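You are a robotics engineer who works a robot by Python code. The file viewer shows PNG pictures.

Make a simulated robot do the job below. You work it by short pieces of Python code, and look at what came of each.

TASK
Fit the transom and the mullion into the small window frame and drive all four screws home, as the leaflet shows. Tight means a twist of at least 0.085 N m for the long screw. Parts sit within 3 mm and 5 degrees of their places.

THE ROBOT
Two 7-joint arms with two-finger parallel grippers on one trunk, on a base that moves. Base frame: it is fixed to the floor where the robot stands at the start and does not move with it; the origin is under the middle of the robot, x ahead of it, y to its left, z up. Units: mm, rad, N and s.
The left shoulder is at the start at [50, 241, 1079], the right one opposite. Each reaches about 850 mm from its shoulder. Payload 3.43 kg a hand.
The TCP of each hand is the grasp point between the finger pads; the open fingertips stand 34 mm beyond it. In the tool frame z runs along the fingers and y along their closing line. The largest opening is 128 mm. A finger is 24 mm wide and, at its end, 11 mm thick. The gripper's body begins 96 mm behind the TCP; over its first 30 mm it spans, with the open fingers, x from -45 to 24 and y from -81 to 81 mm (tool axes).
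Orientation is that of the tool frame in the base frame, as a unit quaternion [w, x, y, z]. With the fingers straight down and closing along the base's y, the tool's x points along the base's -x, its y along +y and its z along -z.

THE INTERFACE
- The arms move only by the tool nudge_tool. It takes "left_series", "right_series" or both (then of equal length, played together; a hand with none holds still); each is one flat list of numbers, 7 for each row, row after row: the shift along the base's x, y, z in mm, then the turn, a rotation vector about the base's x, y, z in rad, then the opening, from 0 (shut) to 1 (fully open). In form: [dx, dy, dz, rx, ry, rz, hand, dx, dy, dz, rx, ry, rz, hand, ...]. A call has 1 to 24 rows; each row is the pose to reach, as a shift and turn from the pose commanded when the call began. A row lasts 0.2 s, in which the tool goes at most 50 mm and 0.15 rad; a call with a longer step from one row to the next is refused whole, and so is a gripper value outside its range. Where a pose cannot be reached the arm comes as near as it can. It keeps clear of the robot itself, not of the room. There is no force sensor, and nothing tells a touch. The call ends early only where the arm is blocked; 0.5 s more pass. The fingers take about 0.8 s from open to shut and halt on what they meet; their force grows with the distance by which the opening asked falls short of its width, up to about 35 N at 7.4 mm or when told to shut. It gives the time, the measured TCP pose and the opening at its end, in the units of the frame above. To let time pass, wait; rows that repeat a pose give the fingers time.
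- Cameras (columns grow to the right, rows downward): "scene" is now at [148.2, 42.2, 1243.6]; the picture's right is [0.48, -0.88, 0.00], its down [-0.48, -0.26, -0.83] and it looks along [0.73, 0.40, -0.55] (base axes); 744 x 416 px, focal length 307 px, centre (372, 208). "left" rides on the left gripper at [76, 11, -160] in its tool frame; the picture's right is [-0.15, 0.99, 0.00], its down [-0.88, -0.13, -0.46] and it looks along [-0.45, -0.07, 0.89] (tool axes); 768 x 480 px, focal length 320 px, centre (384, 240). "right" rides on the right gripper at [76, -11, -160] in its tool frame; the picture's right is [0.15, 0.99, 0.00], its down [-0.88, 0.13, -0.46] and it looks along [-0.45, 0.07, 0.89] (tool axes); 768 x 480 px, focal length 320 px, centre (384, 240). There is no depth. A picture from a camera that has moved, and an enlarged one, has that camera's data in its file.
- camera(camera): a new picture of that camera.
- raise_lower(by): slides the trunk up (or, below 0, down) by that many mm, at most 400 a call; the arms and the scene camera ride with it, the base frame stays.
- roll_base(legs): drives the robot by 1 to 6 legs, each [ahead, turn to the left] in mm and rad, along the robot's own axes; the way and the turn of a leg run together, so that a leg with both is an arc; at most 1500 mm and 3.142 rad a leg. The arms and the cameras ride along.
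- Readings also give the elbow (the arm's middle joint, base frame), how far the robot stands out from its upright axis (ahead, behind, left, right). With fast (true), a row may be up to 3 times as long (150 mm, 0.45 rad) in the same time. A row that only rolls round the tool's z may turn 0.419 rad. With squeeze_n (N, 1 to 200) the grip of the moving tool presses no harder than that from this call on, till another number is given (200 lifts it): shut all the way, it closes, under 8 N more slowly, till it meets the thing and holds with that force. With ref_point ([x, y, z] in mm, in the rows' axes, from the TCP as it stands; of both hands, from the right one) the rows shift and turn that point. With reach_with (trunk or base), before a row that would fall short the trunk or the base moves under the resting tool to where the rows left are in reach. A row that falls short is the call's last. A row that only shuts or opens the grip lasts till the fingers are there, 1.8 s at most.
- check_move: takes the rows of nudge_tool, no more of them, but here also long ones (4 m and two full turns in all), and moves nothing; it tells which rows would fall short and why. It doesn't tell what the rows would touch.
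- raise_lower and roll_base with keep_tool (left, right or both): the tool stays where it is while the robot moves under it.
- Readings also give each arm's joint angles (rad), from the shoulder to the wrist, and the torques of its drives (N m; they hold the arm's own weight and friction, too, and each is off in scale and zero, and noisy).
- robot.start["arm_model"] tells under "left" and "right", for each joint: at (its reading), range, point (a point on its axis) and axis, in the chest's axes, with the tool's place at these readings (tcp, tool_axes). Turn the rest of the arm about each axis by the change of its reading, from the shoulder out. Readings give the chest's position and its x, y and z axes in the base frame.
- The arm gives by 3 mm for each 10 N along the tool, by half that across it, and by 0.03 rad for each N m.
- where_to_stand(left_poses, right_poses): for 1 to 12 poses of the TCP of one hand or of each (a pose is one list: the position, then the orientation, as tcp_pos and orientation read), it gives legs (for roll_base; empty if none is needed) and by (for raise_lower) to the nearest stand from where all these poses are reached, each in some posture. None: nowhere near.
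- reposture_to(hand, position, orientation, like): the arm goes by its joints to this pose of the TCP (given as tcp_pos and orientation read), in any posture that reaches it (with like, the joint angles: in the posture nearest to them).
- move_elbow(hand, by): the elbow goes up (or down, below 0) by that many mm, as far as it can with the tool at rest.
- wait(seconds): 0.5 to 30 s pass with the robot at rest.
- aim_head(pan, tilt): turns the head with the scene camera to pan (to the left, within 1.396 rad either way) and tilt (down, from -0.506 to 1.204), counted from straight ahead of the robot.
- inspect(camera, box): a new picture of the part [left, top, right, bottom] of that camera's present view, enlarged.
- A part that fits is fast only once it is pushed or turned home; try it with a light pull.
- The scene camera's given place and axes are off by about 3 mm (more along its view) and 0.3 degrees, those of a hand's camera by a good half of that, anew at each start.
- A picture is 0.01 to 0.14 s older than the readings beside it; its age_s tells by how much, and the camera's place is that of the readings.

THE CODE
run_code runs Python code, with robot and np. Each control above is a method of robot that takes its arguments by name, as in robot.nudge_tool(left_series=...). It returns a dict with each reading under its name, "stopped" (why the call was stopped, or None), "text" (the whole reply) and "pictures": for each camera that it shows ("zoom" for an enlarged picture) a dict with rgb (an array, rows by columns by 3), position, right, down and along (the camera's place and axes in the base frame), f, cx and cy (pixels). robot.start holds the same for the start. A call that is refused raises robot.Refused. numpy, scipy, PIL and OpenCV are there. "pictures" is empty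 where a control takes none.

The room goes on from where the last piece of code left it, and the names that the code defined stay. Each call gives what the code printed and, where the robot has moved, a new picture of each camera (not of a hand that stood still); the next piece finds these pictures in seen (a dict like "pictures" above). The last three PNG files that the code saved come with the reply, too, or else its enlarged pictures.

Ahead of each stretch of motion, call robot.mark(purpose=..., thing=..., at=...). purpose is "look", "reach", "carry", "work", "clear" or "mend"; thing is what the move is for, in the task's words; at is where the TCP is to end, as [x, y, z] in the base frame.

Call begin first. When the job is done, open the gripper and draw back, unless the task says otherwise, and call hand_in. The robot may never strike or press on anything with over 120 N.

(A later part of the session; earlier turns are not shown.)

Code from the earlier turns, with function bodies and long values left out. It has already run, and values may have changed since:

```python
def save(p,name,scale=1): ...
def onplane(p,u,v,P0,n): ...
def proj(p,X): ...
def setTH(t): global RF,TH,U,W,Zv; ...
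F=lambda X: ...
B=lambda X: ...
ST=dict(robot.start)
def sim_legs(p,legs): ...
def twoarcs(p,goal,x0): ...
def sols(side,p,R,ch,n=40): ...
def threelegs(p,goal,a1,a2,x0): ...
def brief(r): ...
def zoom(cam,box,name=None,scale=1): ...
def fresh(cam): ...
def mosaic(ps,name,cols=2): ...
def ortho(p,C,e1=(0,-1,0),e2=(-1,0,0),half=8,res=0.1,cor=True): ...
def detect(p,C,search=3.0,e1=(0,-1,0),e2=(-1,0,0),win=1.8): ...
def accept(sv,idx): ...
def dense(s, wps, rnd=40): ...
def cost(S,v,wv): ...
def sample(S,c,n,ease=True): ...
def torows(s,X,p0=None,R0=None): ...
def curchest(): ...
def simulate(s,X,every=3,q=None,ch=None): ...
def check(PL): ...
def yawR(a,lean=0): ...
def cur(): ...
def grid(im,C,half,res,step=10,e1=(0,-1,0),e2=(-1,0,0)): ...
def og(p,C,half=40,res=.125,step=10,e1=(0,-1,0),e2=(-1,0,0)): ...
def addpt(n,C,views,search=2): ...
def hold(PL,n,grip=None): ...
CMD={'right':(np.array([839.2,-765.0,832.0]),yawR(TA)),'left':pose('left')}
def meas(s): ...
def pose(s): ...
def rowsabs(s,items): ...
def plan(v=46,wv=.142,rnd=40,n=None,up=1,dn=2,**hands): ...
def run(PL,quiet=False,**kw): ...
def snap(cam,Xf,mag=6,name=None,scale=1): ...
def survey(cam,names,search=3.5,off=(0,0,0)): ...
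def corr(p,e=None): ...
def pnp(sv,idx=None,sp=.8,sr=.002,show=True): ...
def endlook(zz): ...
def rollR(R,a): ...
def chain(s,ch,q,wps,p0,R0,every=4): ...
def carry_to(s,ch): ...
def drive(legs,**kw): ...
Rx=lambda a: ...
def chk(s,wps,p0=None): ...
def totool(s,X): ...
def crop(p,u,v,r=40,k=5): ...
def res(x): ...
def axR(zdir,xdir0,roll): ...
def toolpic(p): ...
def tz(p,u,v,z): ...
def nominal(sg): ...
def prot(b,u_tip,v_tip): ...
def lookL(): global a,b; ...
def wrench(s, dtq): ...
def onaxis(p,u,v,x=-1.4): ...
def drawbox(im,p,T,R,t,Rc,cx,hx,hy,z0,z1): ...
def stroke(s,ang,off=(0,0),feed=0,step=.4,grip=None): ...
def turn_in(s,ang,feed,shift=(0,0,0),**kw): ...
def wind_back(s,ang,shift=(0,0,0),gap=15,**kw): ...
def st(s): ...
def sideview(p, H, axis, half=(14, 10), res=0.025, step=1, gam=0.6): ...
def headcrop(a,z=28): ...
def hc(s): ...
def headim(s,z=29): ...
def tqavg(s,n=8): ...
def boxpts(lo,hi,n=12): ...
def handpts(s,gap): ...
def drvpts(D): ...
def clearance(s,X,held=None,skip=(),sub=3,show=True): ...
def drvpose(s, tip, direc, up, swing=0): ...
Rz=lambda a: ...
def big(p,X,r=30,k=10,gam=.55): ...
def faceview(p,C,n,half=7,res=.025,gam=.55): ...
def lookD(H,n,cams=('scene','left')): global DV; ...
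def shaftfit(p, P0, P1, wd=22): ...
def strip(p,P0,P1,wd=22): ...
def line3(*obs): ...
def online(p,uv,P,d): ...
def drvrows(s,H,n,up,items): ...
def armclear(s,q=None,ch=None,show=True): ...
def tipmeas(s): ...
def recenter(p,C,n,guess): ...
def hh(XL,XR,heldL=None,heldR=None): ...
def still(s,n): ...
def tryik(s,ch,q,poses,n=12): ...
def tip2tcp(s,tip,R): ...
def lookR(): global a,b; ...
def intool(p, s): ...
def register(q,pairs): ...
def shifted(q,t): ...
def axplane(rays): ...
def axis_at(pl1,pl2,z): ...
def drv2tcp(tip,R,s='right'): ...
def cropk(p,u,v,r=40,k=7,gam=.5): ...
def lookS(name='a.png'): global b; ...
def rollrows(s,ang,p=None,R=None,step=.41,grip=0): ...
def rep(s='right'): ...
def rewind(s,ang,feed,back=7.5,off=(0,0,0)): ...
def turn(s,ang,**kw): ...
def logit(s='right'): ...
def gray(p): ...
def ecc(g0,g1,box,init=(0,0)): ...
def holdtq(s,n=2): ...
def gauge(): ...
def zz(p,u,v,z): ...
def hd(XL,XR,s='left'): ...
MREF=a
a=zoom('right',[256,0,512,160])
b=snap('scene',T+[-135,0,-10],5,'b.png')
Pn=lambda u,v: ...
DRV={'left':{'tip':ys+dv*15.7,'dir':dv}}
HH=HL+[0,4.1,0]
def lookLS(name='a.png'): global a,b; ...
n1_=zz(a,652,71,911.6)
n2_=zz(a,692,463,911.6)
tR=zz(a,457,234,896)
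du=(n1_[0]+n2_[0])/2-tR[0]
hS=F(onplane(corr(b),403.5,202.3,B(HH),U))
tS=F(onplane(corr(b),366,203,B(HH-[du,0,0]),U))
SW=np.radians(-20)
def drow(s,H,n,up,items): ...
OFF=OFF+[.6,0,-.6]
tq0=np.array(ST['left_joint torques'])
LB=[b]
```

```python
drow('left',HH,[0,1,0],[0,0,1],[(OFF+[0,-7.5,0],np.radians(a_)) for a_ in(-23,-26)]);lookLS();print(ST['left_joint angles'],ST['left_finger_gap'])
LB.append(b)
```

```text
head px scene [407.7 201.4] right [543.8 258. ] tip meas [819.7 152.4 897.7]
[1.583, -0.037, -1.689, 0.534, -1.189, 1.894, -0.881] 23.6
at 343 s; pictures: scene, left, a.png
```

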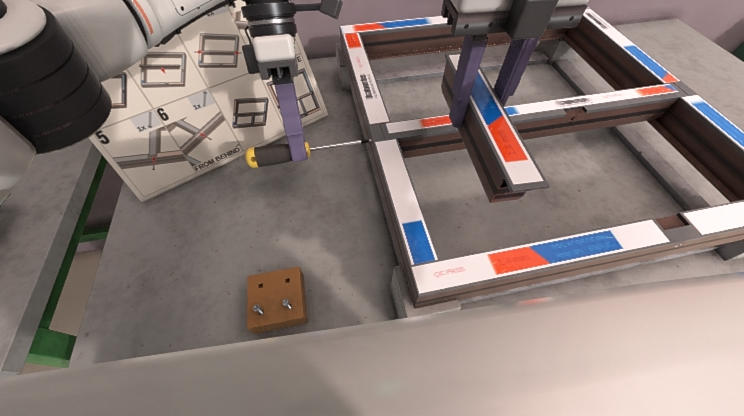

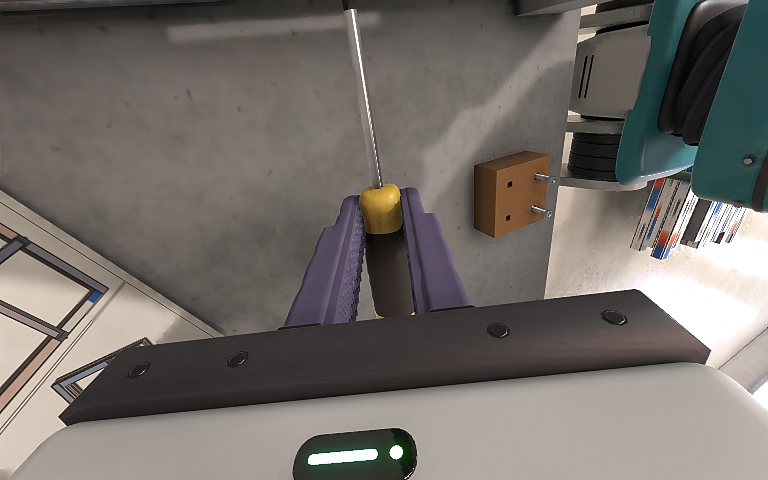

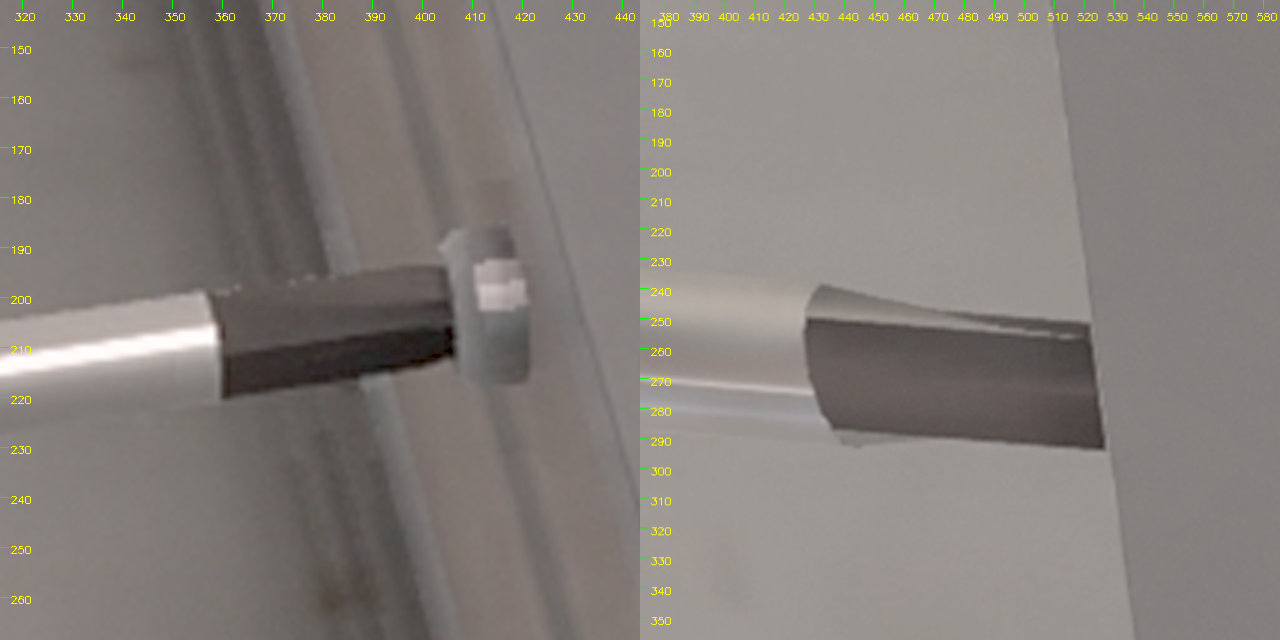

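```python
drow('left',HH,[0,1,0],[0,0,1],[(OFF+[0,-8,0],np.radians(a_)) for a_ in(-21,-17,-13,-9,-5)]);lookLS();print(ST['left_joint angles'],ST['left_finger_gap'])
LB.append(b)
```

```text
head px scene [406.7 201.4] right [541.6 255.9] tip meas [819.1 149.7 893.3]
[1.684, 0.25, -1.71, 1.26, -1.353, 1.553, -0.494] 23.6
at 345 s; pictures: scene, left, a.png
```

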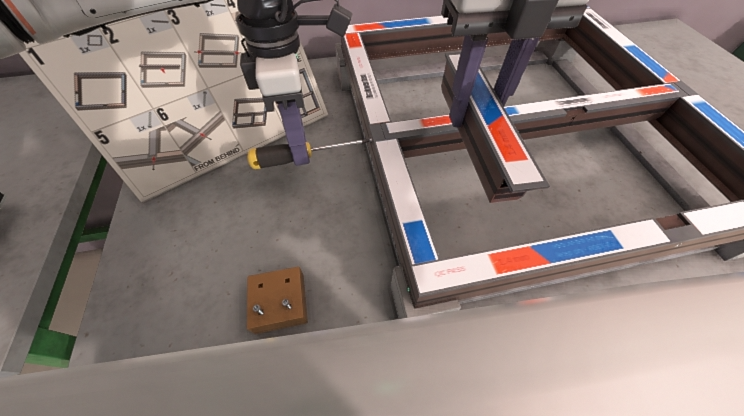

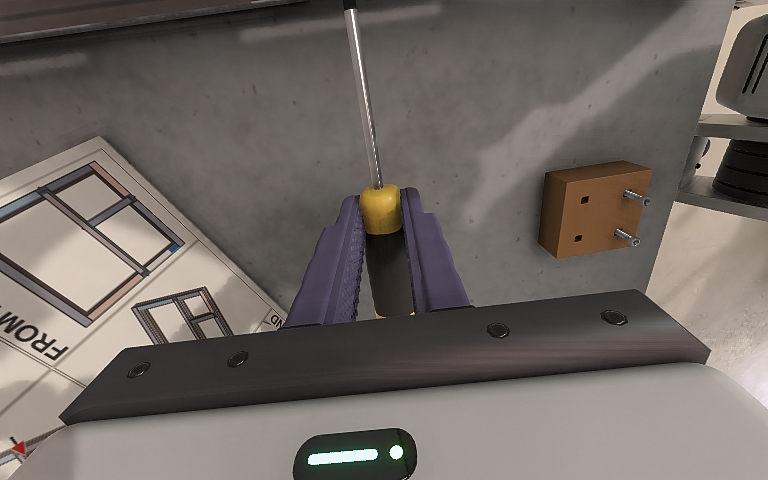

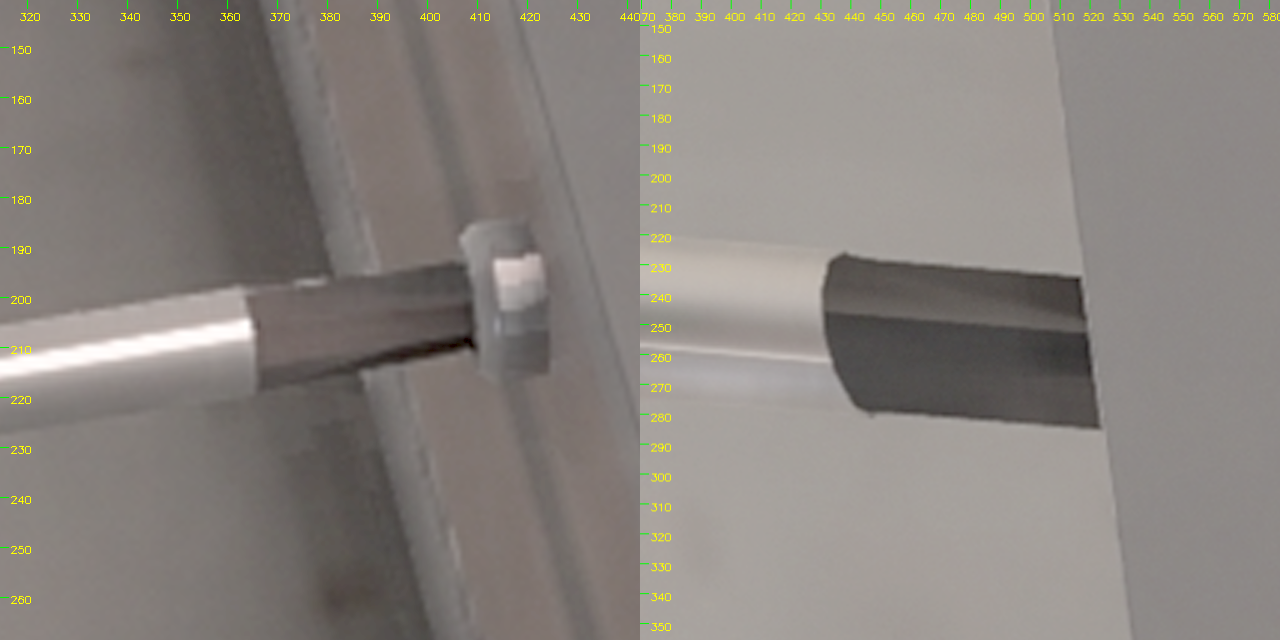

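```python
X=drvrows('left',HH,[0,1,0],[0,0,1],[(OFF+[0,-8,1.0],np.radians(a_)) for a_ in(0,6,12,18,24)])
clearance('left',drvrows('left',HH,[0,1,0],[0,0,1],[(OFF+[0,-8,1.0],np.radians(a_)) for a_ in range(0,61,6)]))
r=run({'left':X},quiet=True);lookLS('a.png');LB.append(b);print(ST['left_joint angles'],ST['left_finger_gap'])
c=zoom('left',[320,170,448,250],'b.png')
```

```text
left clearance {}
head px scene [406.6 203.5] right [541.5 255.6] tip meas [819.3 149.3 894.3]
[1.82, 0.36, -1.869, 1.826, -1.812, 1.309, 0.03] 23.6
at 346 s; pictures: scene, left, a.png, b.png
```

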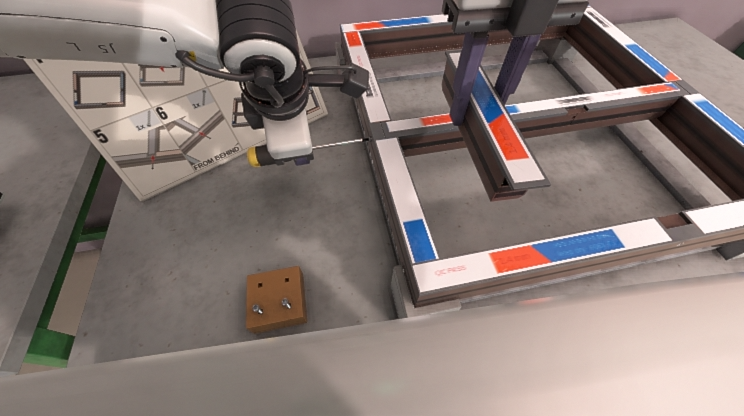

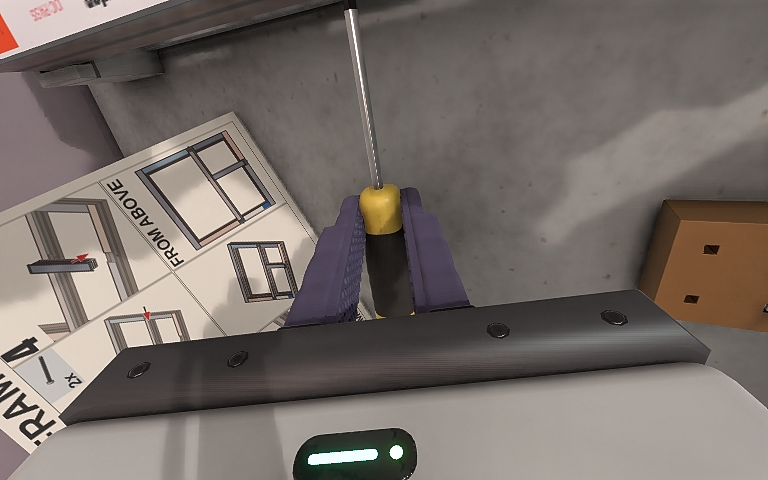

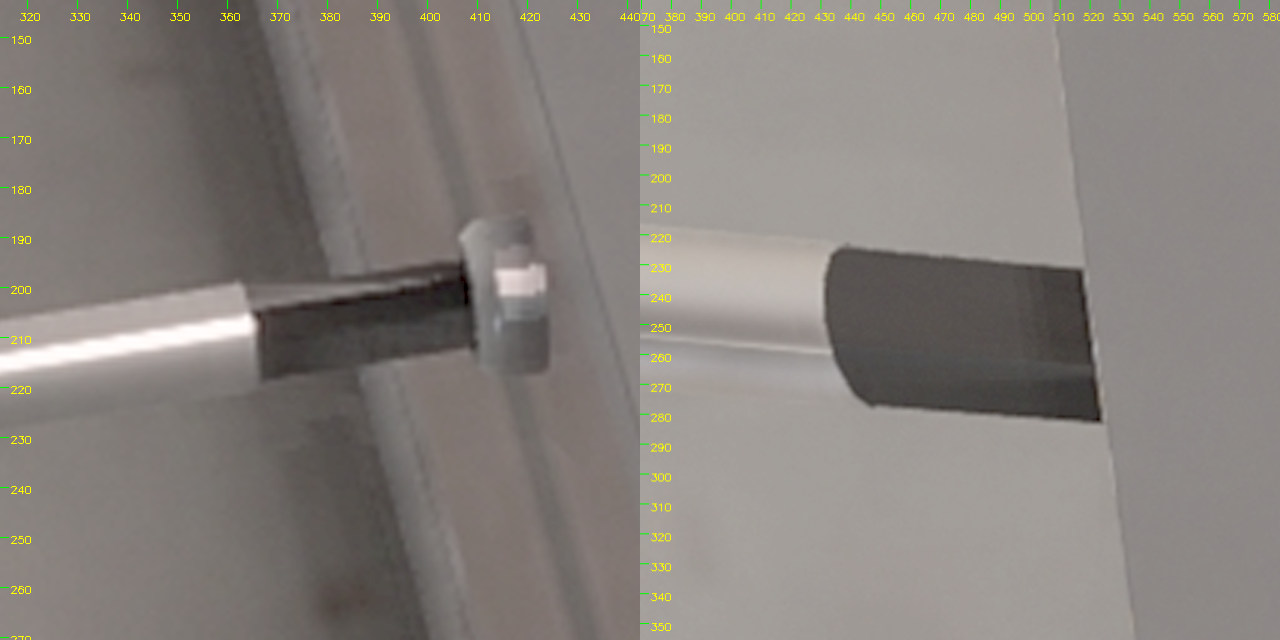

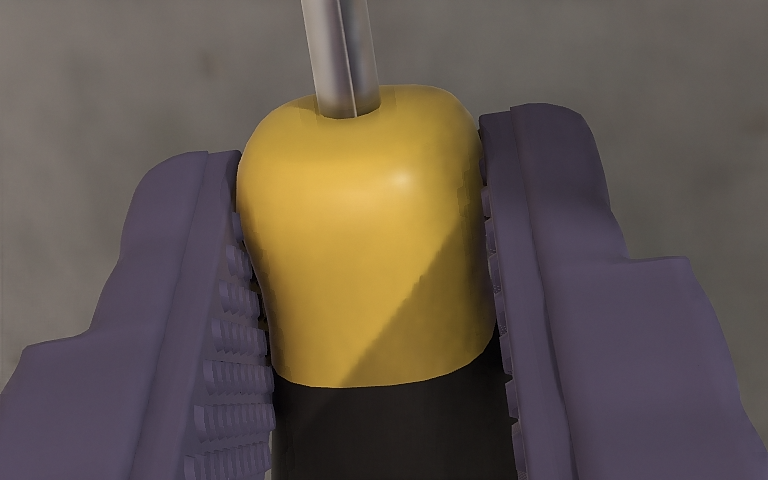

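```python
X=drvrows('left',HH,[0,1,0],[0,0,1],[(OFF+[0,-8,1.0],np.radians(a_)) for a_ in(29,35,41,47,52,55)])
r=run({'left':X},quiet=True);lookLS('a.png');LB.append(b);print(ST['left_joint angles'],ST['left_finger_gap'])
c=zoom('left',[320,170,448,250],'b.png');save(b,'c.png')
```

```text
head px scene [405.9 203.7] right [545.3 258.3] tip meas [819.4 149.5 893. ]
[1.778, 0.257, -2.077, 2.124, -2.494, 1.525, 0.593] 23.1
at 348 s; pictures: scene, left, a.png, b.png, c.png
```

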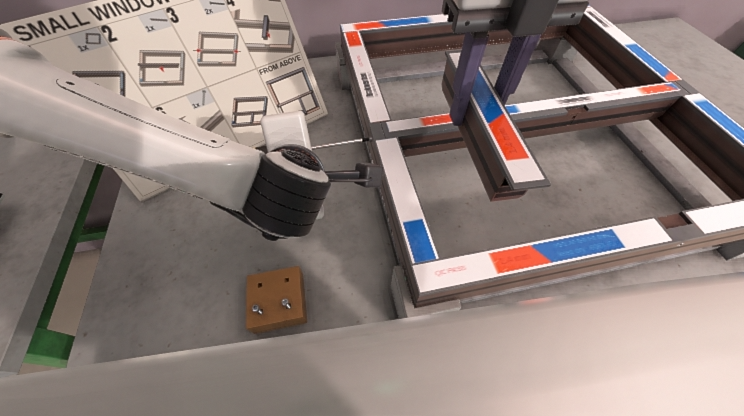

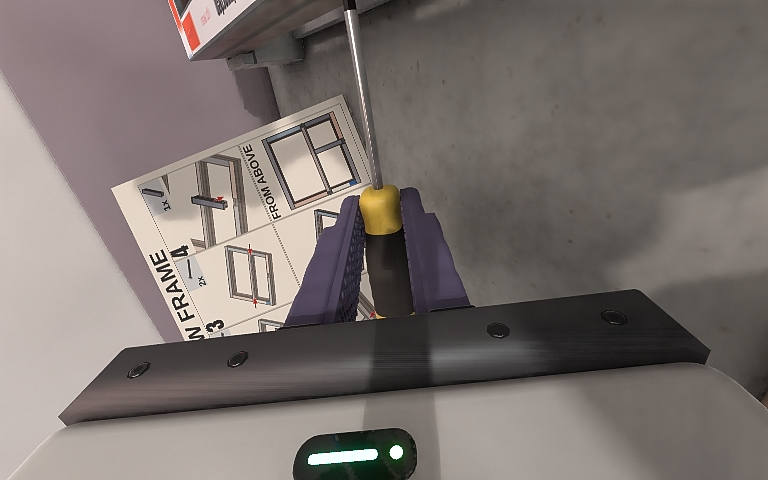

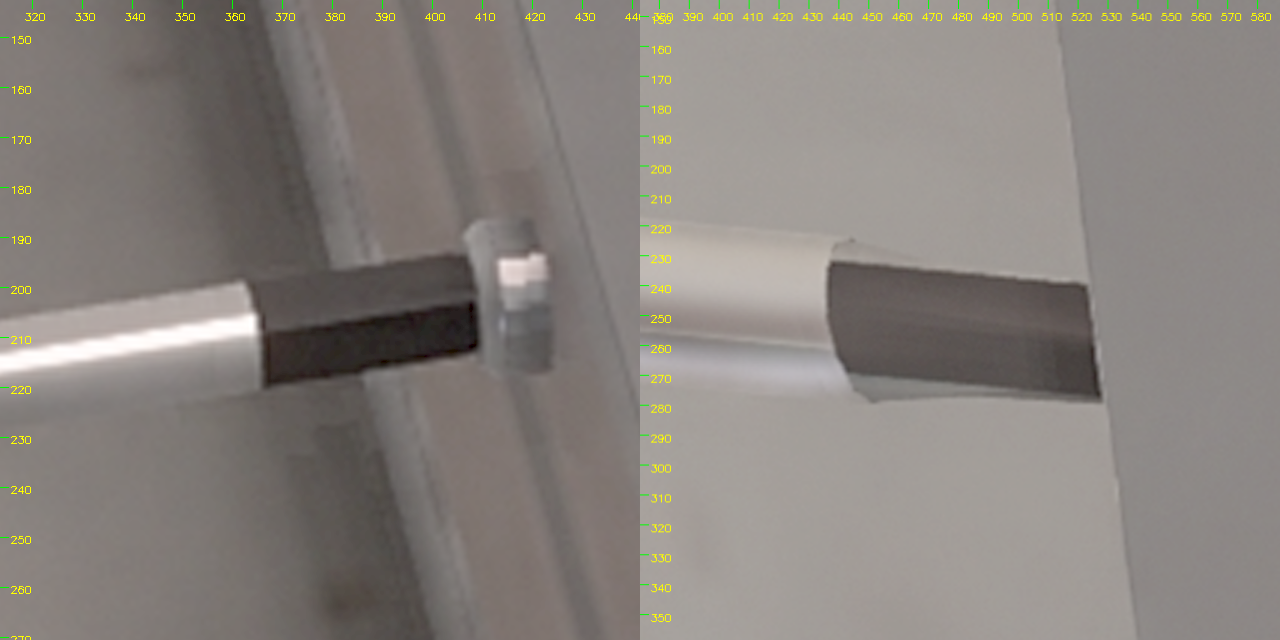

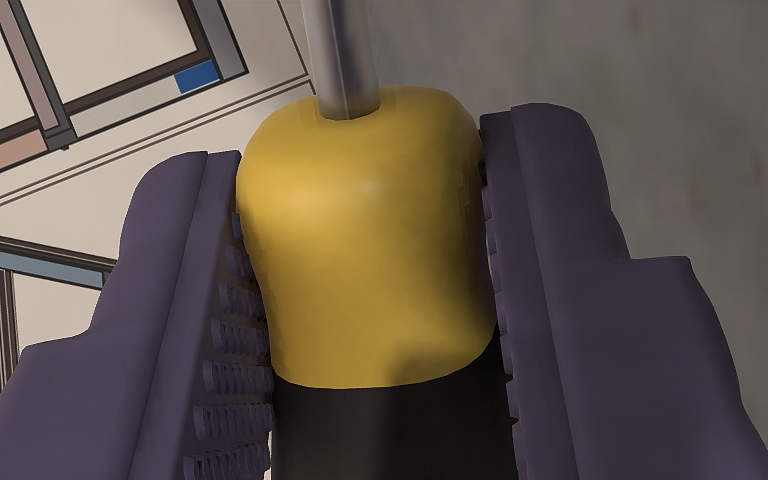

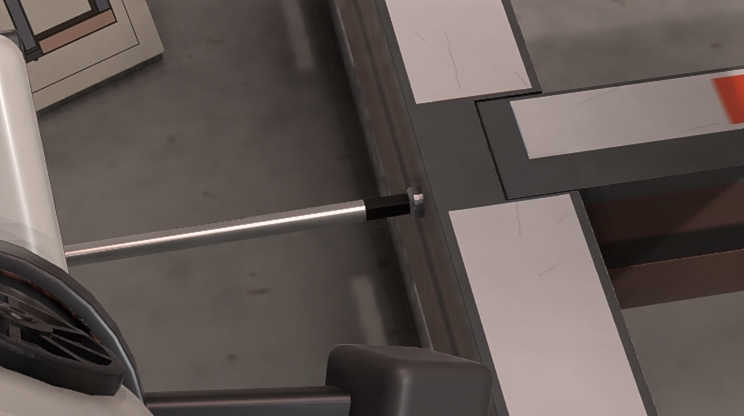

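```python
MS=np.array([711.3,-219.1,902.9]);RS0=yawR(0.0)
robot.mark(purpose='carry',thing='mullion',at=B(MS).tolist())
pl_,Rl_=drvpose('left',HH+OFF+[0,22,1],[0,-1,0],[0,0,1],np.radians(52))
X0=drvrows('left',HH,[0,1,0],[0,0,1],[(OFF+[0,2,1],np.radians(53)),(OFF+[0,22,1],np.radians(52))])
oldc=CMD['left'];CMD['left']=(pl_,Rl_)
LREST=np.array([700,560,1020.])
PL=plan(left=[((765,400,985),yawR(-np.pi/4),0),(LREST,yawR(np.pi/4),0)],right=[(MS+[0,40,100],RS0,0),(MS+[0,0,64],RS0,0)],wv=.147,rnd=30,up=0,dn=1)
CMD['left']=oldc
PL={'left':np.vstack([X0,PL['left']]),'right':np.vstack([still('right',2),PL['right']])};print(len(PL['left']))
clearance('left',PL['left'][1:],held=drvpts(DRV['left']));hh(PL['left'],PL['right']);simulate('left',PL['left'],every=6);simulate('right',PL['right'],every=8);check(PL)
```

```text
22
left clearance {('held', 'transom'): (22.8, 0), ('held', 'left'): (2.8, 0)}
hand-hand (131.1, 2)
5 [784. 346. 946.] [ 1.9   0.57 -1.86  2.09 -1.86  1.44  0.44] 0.0 elb [ 642.  617. 1218.]
11 [755. 425. 990.] [ 1.95  0.82 -1.76  1.86 -1.3   1.59  0.55] 0.0 elb [ 599.  681. 1216.]
17 [ 720.  510. 1009.] [ 2.08  1.1  -1.81  2.   -1.28  1.67  1.24] 0.0 elb [ 531.  741. 1209.]
21 [ 700.  560. 1020.] [ 2.15  1.26 -1.83  2.03 -1.28  1.76  1.62] 0.0 elb [ 489.  765. 1194.]
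7 [ 730.  -54. 1011.] [ 2.03  0.95 -1.81  1.81 -1.28  1.64  0.82] 0.0 elb [ 504. -250. 1220.]
15 [ 715. -158. 1004.] [ 2.05  1.19 -1.84  1.77 -1.36  1.71  0.52] 0.0 elb [ 446. -286. 1194.]
21 [ 711. -219.  967.] [ 2.    1.29 -1.88  1.69 -1.44  1.66  0.33] 0.0 elb [ 422. -296. 1175.]
every row is in reach
at 348 s; pictures: scene
```

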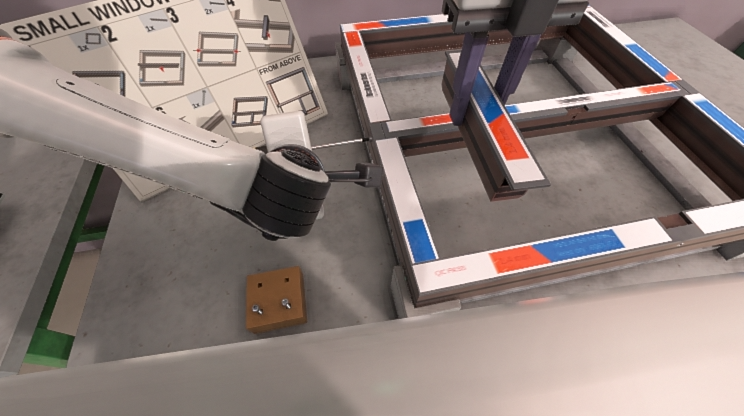

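```python
r=run(PL)
def lookM():
    global a,b,c
    a=zoom('right',[340,0,500,100],'a.png');T,R=meas('right')
    b=snap('scene',[575,-219,max(912,T[2]-35)],5,'b.png');c=snap('scene',[800,-219,max(912,T[2]-35)],6,'c.png')
lookM()
```

```text
t 352.7 stopped None base [308.23 244.27  -0.06] chest z 1140.8 out [533.0, 280.0, 596.0, 595.0]
left tcp [ 701.42  559.76 1019.1 ] z [-0.001, -0.004, -1.0] x [0.706, 0.709, -0.004] gap 23.1 elb [ 488.84  766.73 1195.  ]
   q [2.128, 1.271, -1.81, 2.03, -1.29, 1.758, 1.621] tq [8.47, -3.92, 5.78, -1.59, -0.01, -0.1, -0.04]
right tcp [ 711.67 -221.45  965.5 ] z [0.002, -0.0, -1.0] x [1.0, 0.002, 0.002] gap 39.7 elb [ 421.89 -296.55 1175.  ]
   q [1.96, 1.292, -1.852, 1.689, -1.457, 1.651, 0.323] tq [11.12, -2.28, 7.56, -0.59, 0.0, 0.13, -0.1]
  > left joints allow a turn about the tool's z of: [4.538, -1.396]
  > right joints allow a turn about the tool's z of: [2.618, -3.316]
left meas-cmd [ 1.42 -0.24 -0.9 ] [-4.37  0.94  2.27]
right meas-cmd [ 0.37 -2.35 -1.4 ] [-0.28 -1.98  2.04]
at 353 s; pictures: scene, right, left, a.png, b.png, c.png
```

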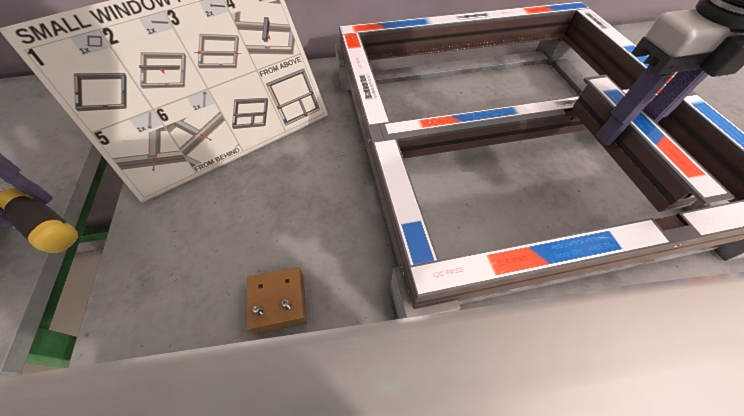

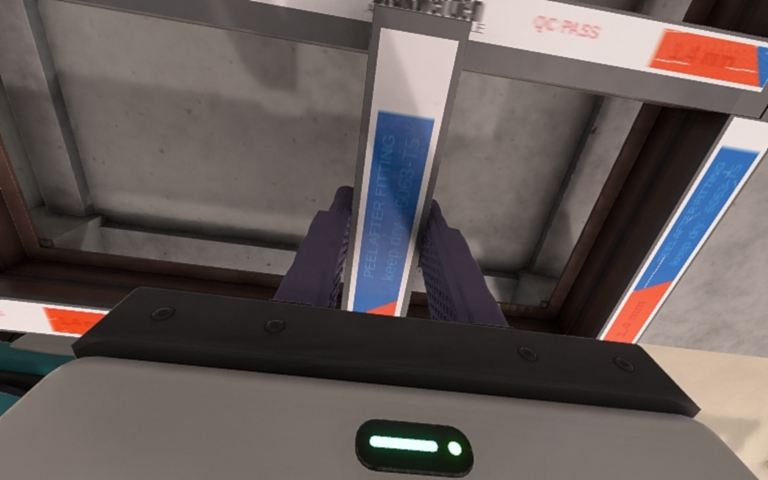

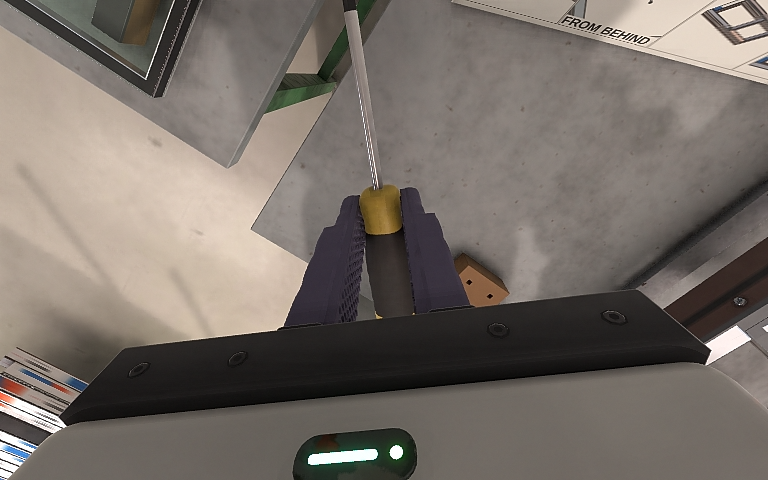

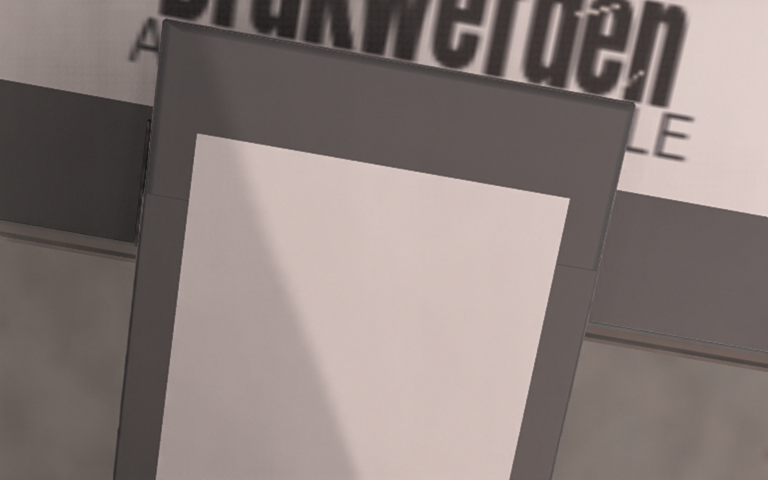

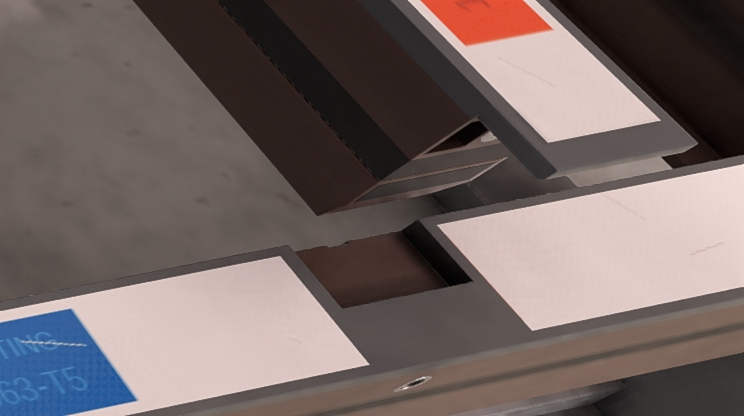

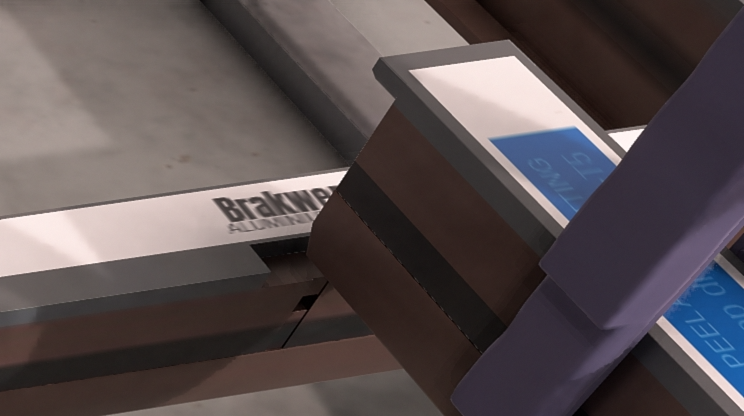

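```python
T,R=meas('right');h_=T[2]-911.6
def edgept(p,u,v,r=6):
    g=gray(p)[int(v)-r:int(v)+r+1,int(u)-3:int(u)+4].mean(1);d=np.abs(np.diff(g));k=np.argmax(d);ks=np.arange(max(k-2,0),min(k+3,len(d)));return int(u),int(v)-r+.5+(ks*d[ks]).sum()/d[ks].sum()
print('transom front edge',tz(a,0,222,h_),tz(a,135,243,h_),tz(a,590,323,h_),tz(a,768,352,h_))
print('tape edge',tz(a,*edgept(a,10,81),h_),tz(a,*edgept(a,755,214),h_))
print('notch left wall',tz(a,147,120,h_),tz(a,135,243,h_))
print('mullion end',tz(a,163,18,-8.7),tz(a,635,102,-8.7),'seam',tz(a,146,194,-8.7),tz(a,597,270,-8.7))
zl=zoom('right',[170,0,298,80]);zr=zoom('right',[620,50,748,130]);mosaic([zl,zr],'a.png')
print('scene: notch',zz(b,343,307,911.6),zz(b,473,282,911.6),zz(b,289,246,911.6),zz(b,418,221,911.6))
zt_=T[2]+8.7;print('tab',zz(b,554,172,zt_),zz(b,697,145,zt_),'foot',zz(b,318,215,zt_-55))
print('scene rear: notch',zz(c,252,246,911.6),zz(c,271,271,911.6),'tab',zz(c,381,57,zt_),zz(c,511,40,zt_))
```

```text
transom front edge [ 87.03 -39.8   53.9 ] [ 87.25 -23.49  53.9 ] [87.07 33.06 53.9 ] [87.24 55.75 53.9 ]
tape edge [101.25 -39.85  53.9 ] [101.13  49.66  53.9 ]
notch left wall [ 99.78 -23.65  53.9 ] [ 87.25 -23.49  53.9 ]
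mullion end [ 99.75 -19.97  -8.7 ] [99.88 19.35 -8.7 ] seam [ 87.52 -19.78  -8.7 ] [87.71 19.39 -8.7 ]
scene: notch [ 559.4 -198.5  911.6] [ 558.9 -238.8  911.6] [ 579.2 -197.6  911.6] [ 579.  -238.7  911.6]
tab [ 560.7 -199.4  974.2] [ 560.4 -239.1  974.2] foot [ 583.4 -203.4  919.2]
scene rear: notch [ 811.1 -198.3  911.6] [ 799.7 -197.8  911.6] tab [ 810.9 -200.8  974.2] [ 810.7 -240.3  974.2]
at 353 s; pictures: a.png
```

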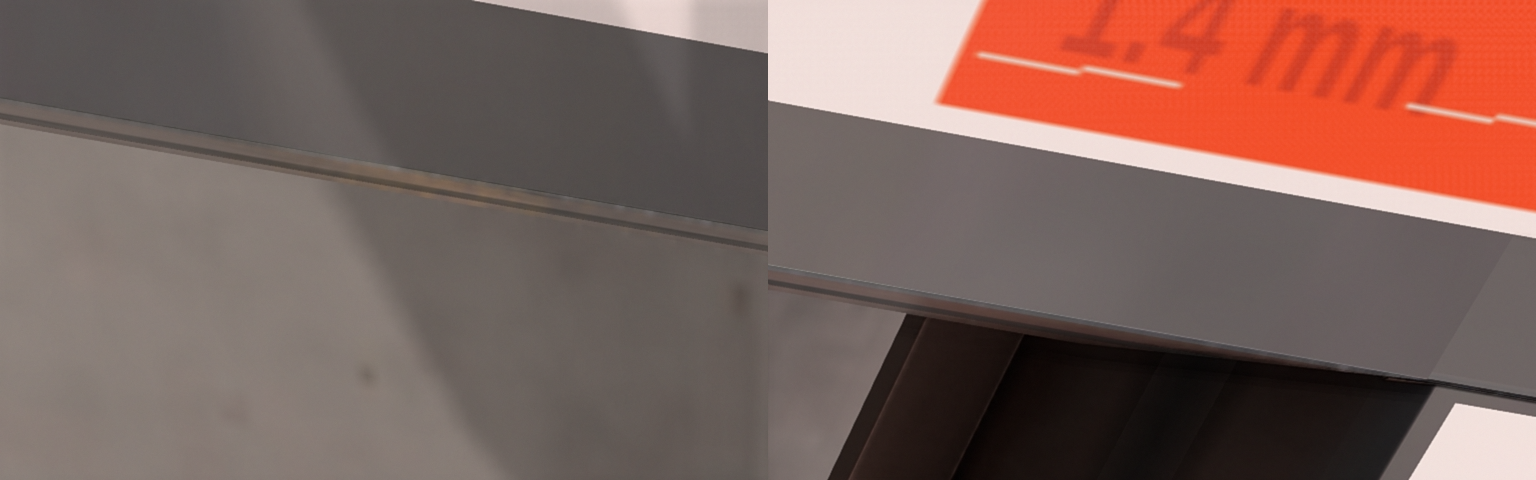

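```python
MS=MS+[-1.3,1.5,0];tq0=np.array(ST['right_joint torques'])
r=run({'right':rowsabs('right',[(MS+[0,0,d],RS0,0) for d in(60,55,49)])},quiet=True)
T,R=meas('right');print(T,T-CMD['right'][0],wrench('right',np.array(ST['right_joint torques'])-tq0));lookM()
print(ecc(gray(MREF),gray(zoom('right',[256,0,512,160])),(370,300,560,470)))
```

```text
[ 710.39 -220.14  949.5 ] [ 0.39 -2.54 -2.4 ] [ 0.57  0.31 -0.65]
(np.float32(0.386261), np.float32(-0.22207642), 0.9456107354257692)
at 354 s; pictures: scene, right, a.png, b.png, c.png
```

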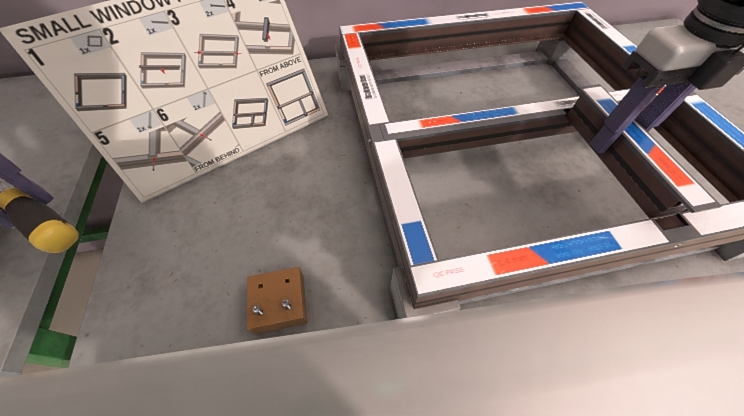

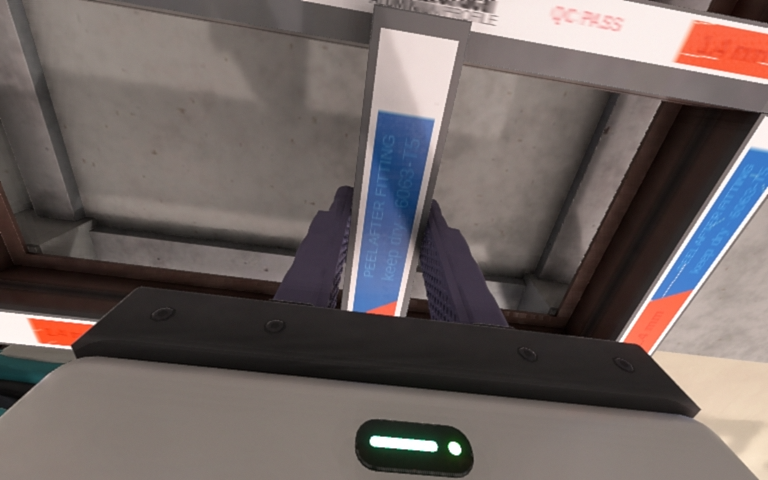

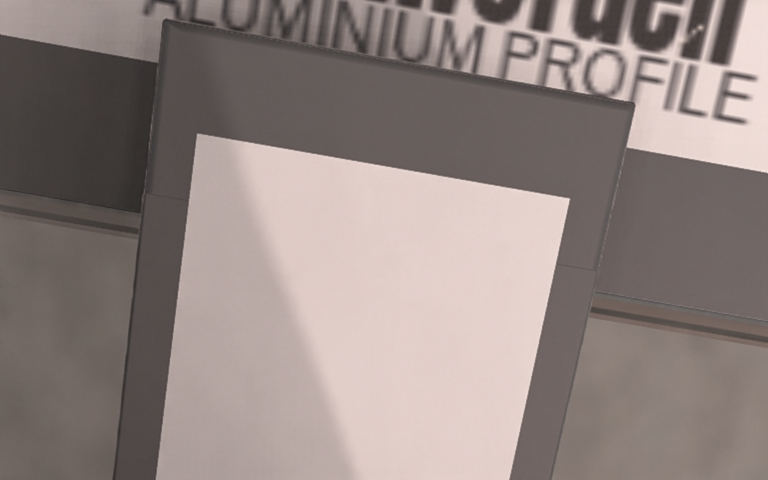

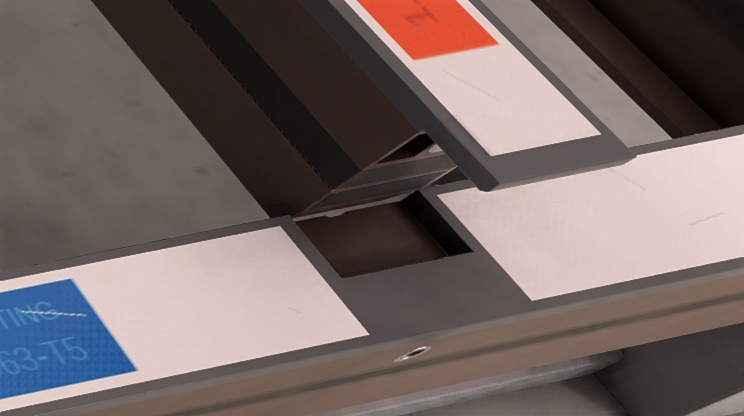

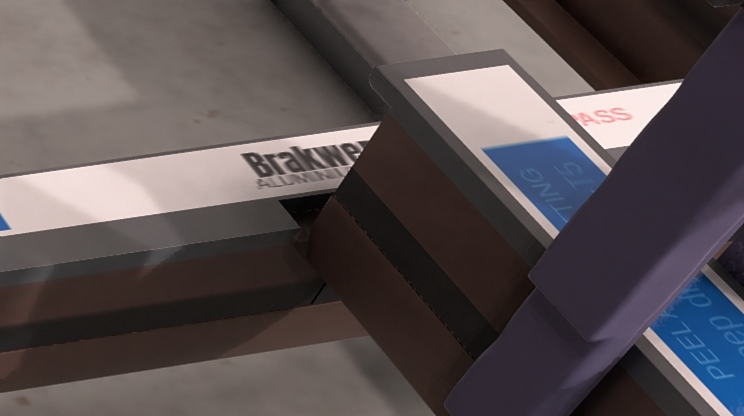

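```python
MS=MS+[0,1.4,0];tq0=np.array(ST['right_joint torques'])
r=run({'right':rowsabs('right',[(MS+[0,0,d],RS0,0) for d in(42,30,19,12)])},quiet=True)
T,R=meas('right');print(T,T-CMD['right'][0],wrench('right',np.array(ST['right_joint torques'])-tq0));lookM()
```

```text
[ 708.95 -217.22  915.2 ] [-1.05 -1.02  0.3 ] [-2.42 -0.   -0.95]
at 355 s; pictures: scene, right, a.png, b.png, c.png
```

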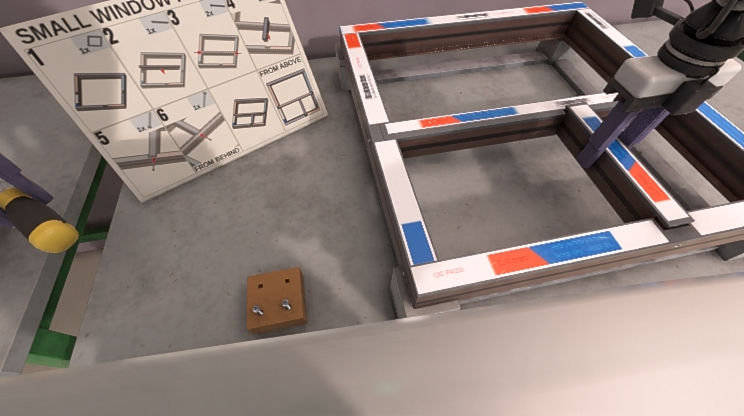

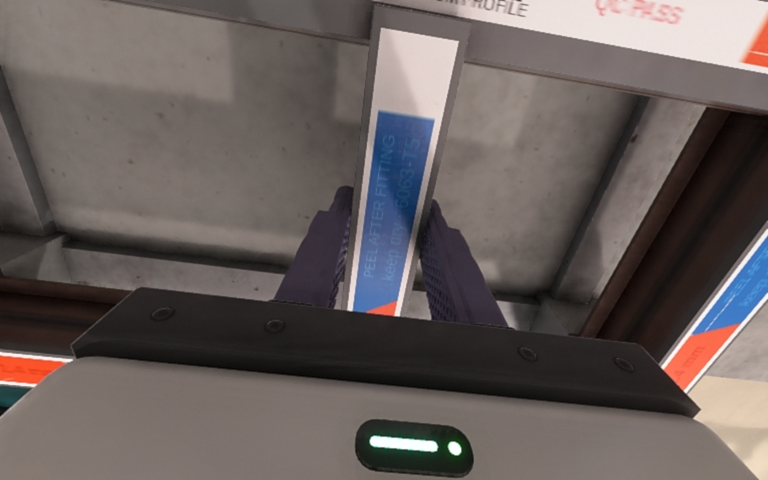

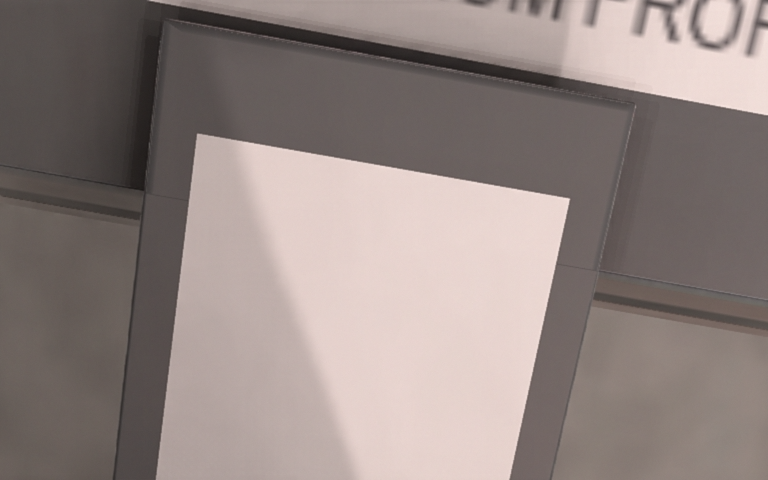

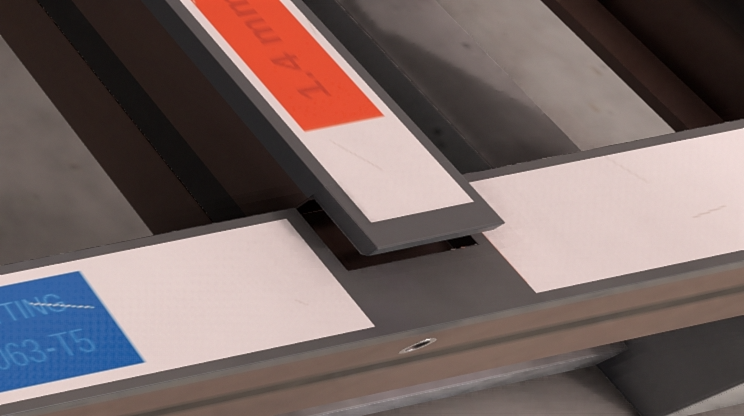

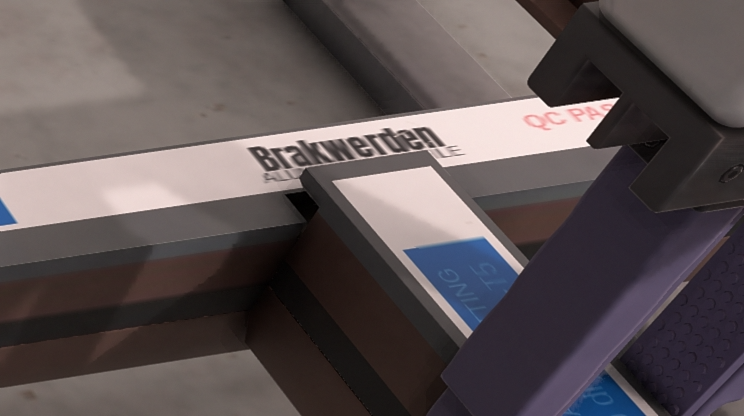

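```python
h_=T[2]-911.6
z1=zoom('right',[360,0,424,40]);z2=zoom('right',[430,0,494,40])
def gam(p,g=.5): return np.clip(255*(np.asarray(p['rgb'])/255.)**g,0,255).astype(np.uint8)
mosaic([gam(z1),gam(z2)],'a.png')
zt_=T[2]+8.7
print('scene: notch',zz(b,348,269,911.6),zz(b,478,244,911.6),'tab',zz(b,376,249,zt_),zz(b,504,223,zt_))
print('scene rear: notch',zz(c,285,194,911.6),zz(c,305,220,911.6),'tab',zz(c,304,168,zt_),zz(c,429,151,zt_))
for y in(-20.8,20.2): print(proj(toolpic(z1),np.array([100.9,y,h_])),proj(toolpic(z2),np.array([100.9,y,h_])))
```

```text
scene: notch [ 559.6 -198.5  911.6] [ 559.2 -239.2  911.6] tab [ 559.4 -195.5  923.9] [ 559.4 -235.   923.9]
scene rear: notch [ 811.9 -198.1  911.6] [ 800.2 -197.6  911.6] tab [ 808.7 -195.2  923.9] [ 808.2 -235.4  923.9]
[158.38  71.82] [-681.62   71.82]
[1293.83  278.07] [453.83 278.07]
at 355 s; pictures: a.png
```

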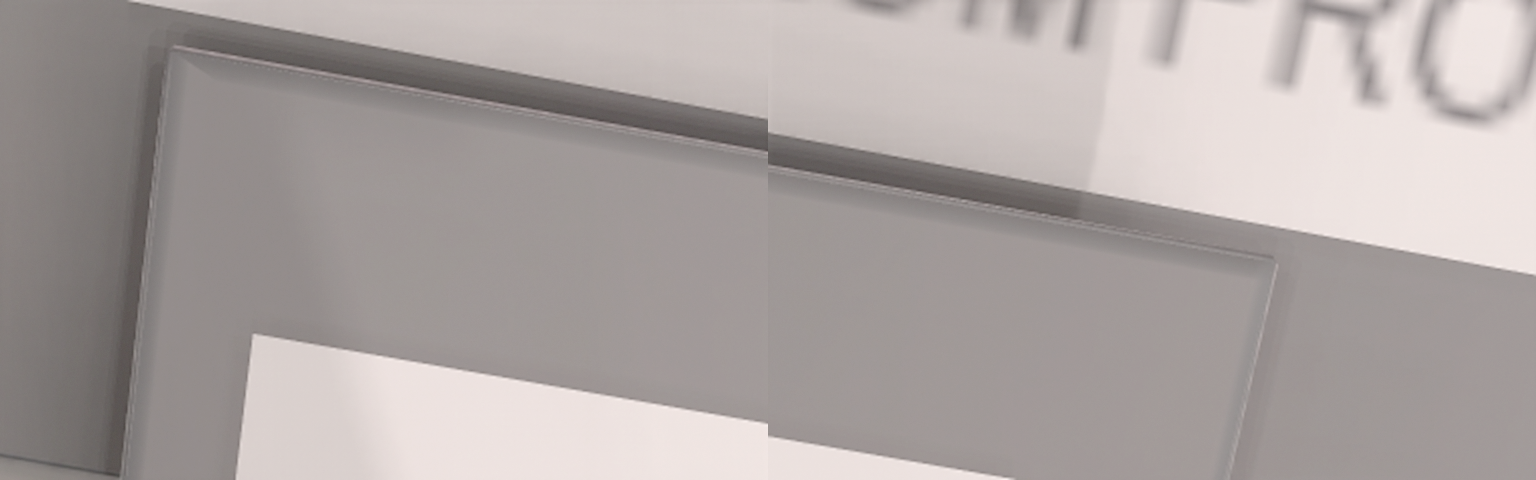

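```python
print('first hover: E',tz(a,686,160,53.9),'A',tz(a,129,58,53.9))
z3=zoom('right',[470,0,550,50]);save(z3,'a.png')
zE=zoom('right',[680,100,768,260]);save(zE,'b.png');print(zE['f'],zE['cx'],zE['cy'])
```

```text
first hover: E [105.24  39.91  53.9 ] A [105.4  -26.47  53.9 ]
959.0 -384.0 420.0
at 355 s; pictures: a.png, b.png
```

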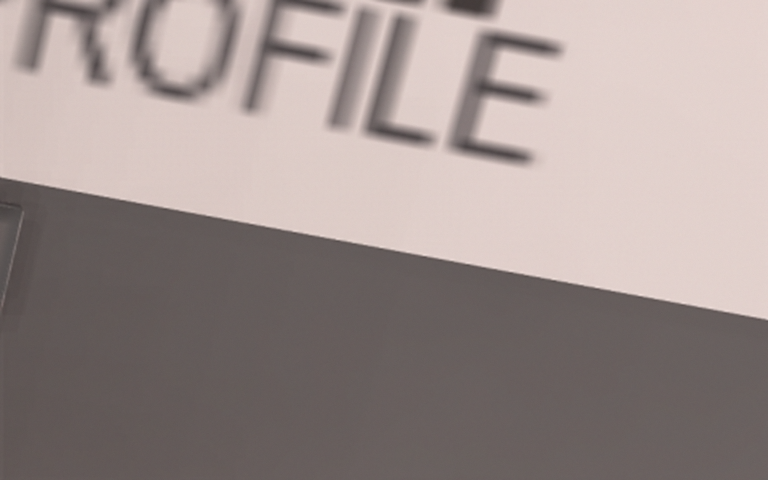

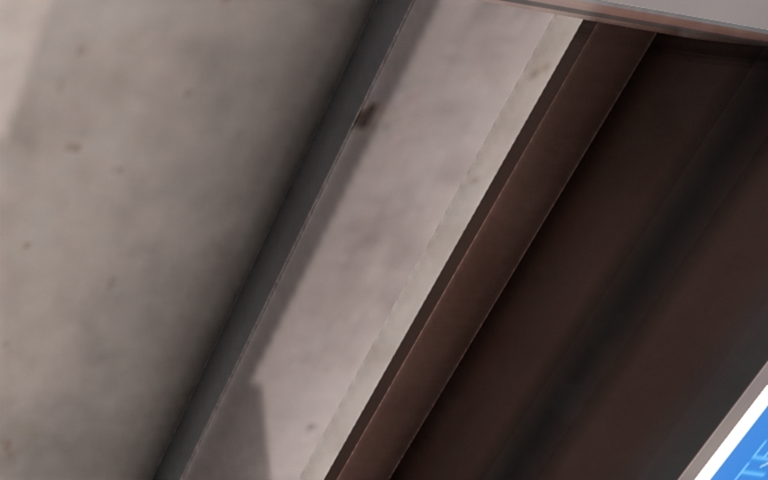

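```python
for hh_ in(h_-1.5,h_,h_+1): 
    e=tz(z3,534,163,hh_);print(hh_,e,'notch centre y',e[1]-39.91-23.55+20.5,'transom face x',e[0]-105.24+87.1)
# range from the tape's 14.1 mm margin and the letter spacing
z4=zoom('right',[340,0,540,125]);save(z4,'a.png')
```

```text
2.1000000000000227 [106.38  43.48   2.1 ] notch centre y 0.522760923788713 transom face x 88.2446555324793
3.6000000000000227 [106.67  44.     3.6 ] notch centre y 1.0363309780150196 transom face x 88.52842092501074
4.600000000000023 [106.86  44.34   4.6 ] notch centre y 1.3787110141658907 transom face x 88.71759785336504
at 355 s; pictures: a.png
```

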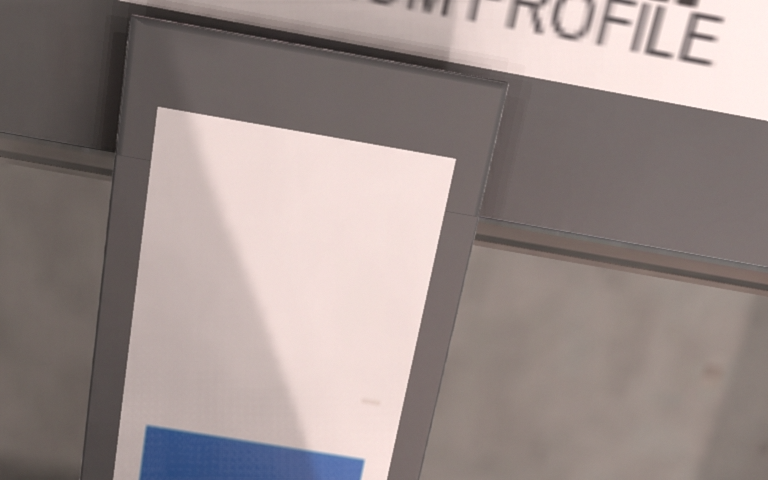

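```python
MS=MS+[0.2,-1.3,0];tq0=np.array(ST['right_joint torques'])
r=run({'right':rowsabs('right',[(MS+[0,0,d],RS0,0) for d in(9,5,1.5,-1.2)])},quiet=True)
T,R=meas('right');print(T,T-CMD['right'][0],wrench('right',np.array(ST['right_joint torques'])-tq0));lookM()
```

```text
[ 710.39 -219.41  903.8 ] [ 0.19 -1.91  2.1 ] [ 1.29  0.42 -5.57]
at 356 s; pictures: scene, right, a.png, b.png, c.png
```

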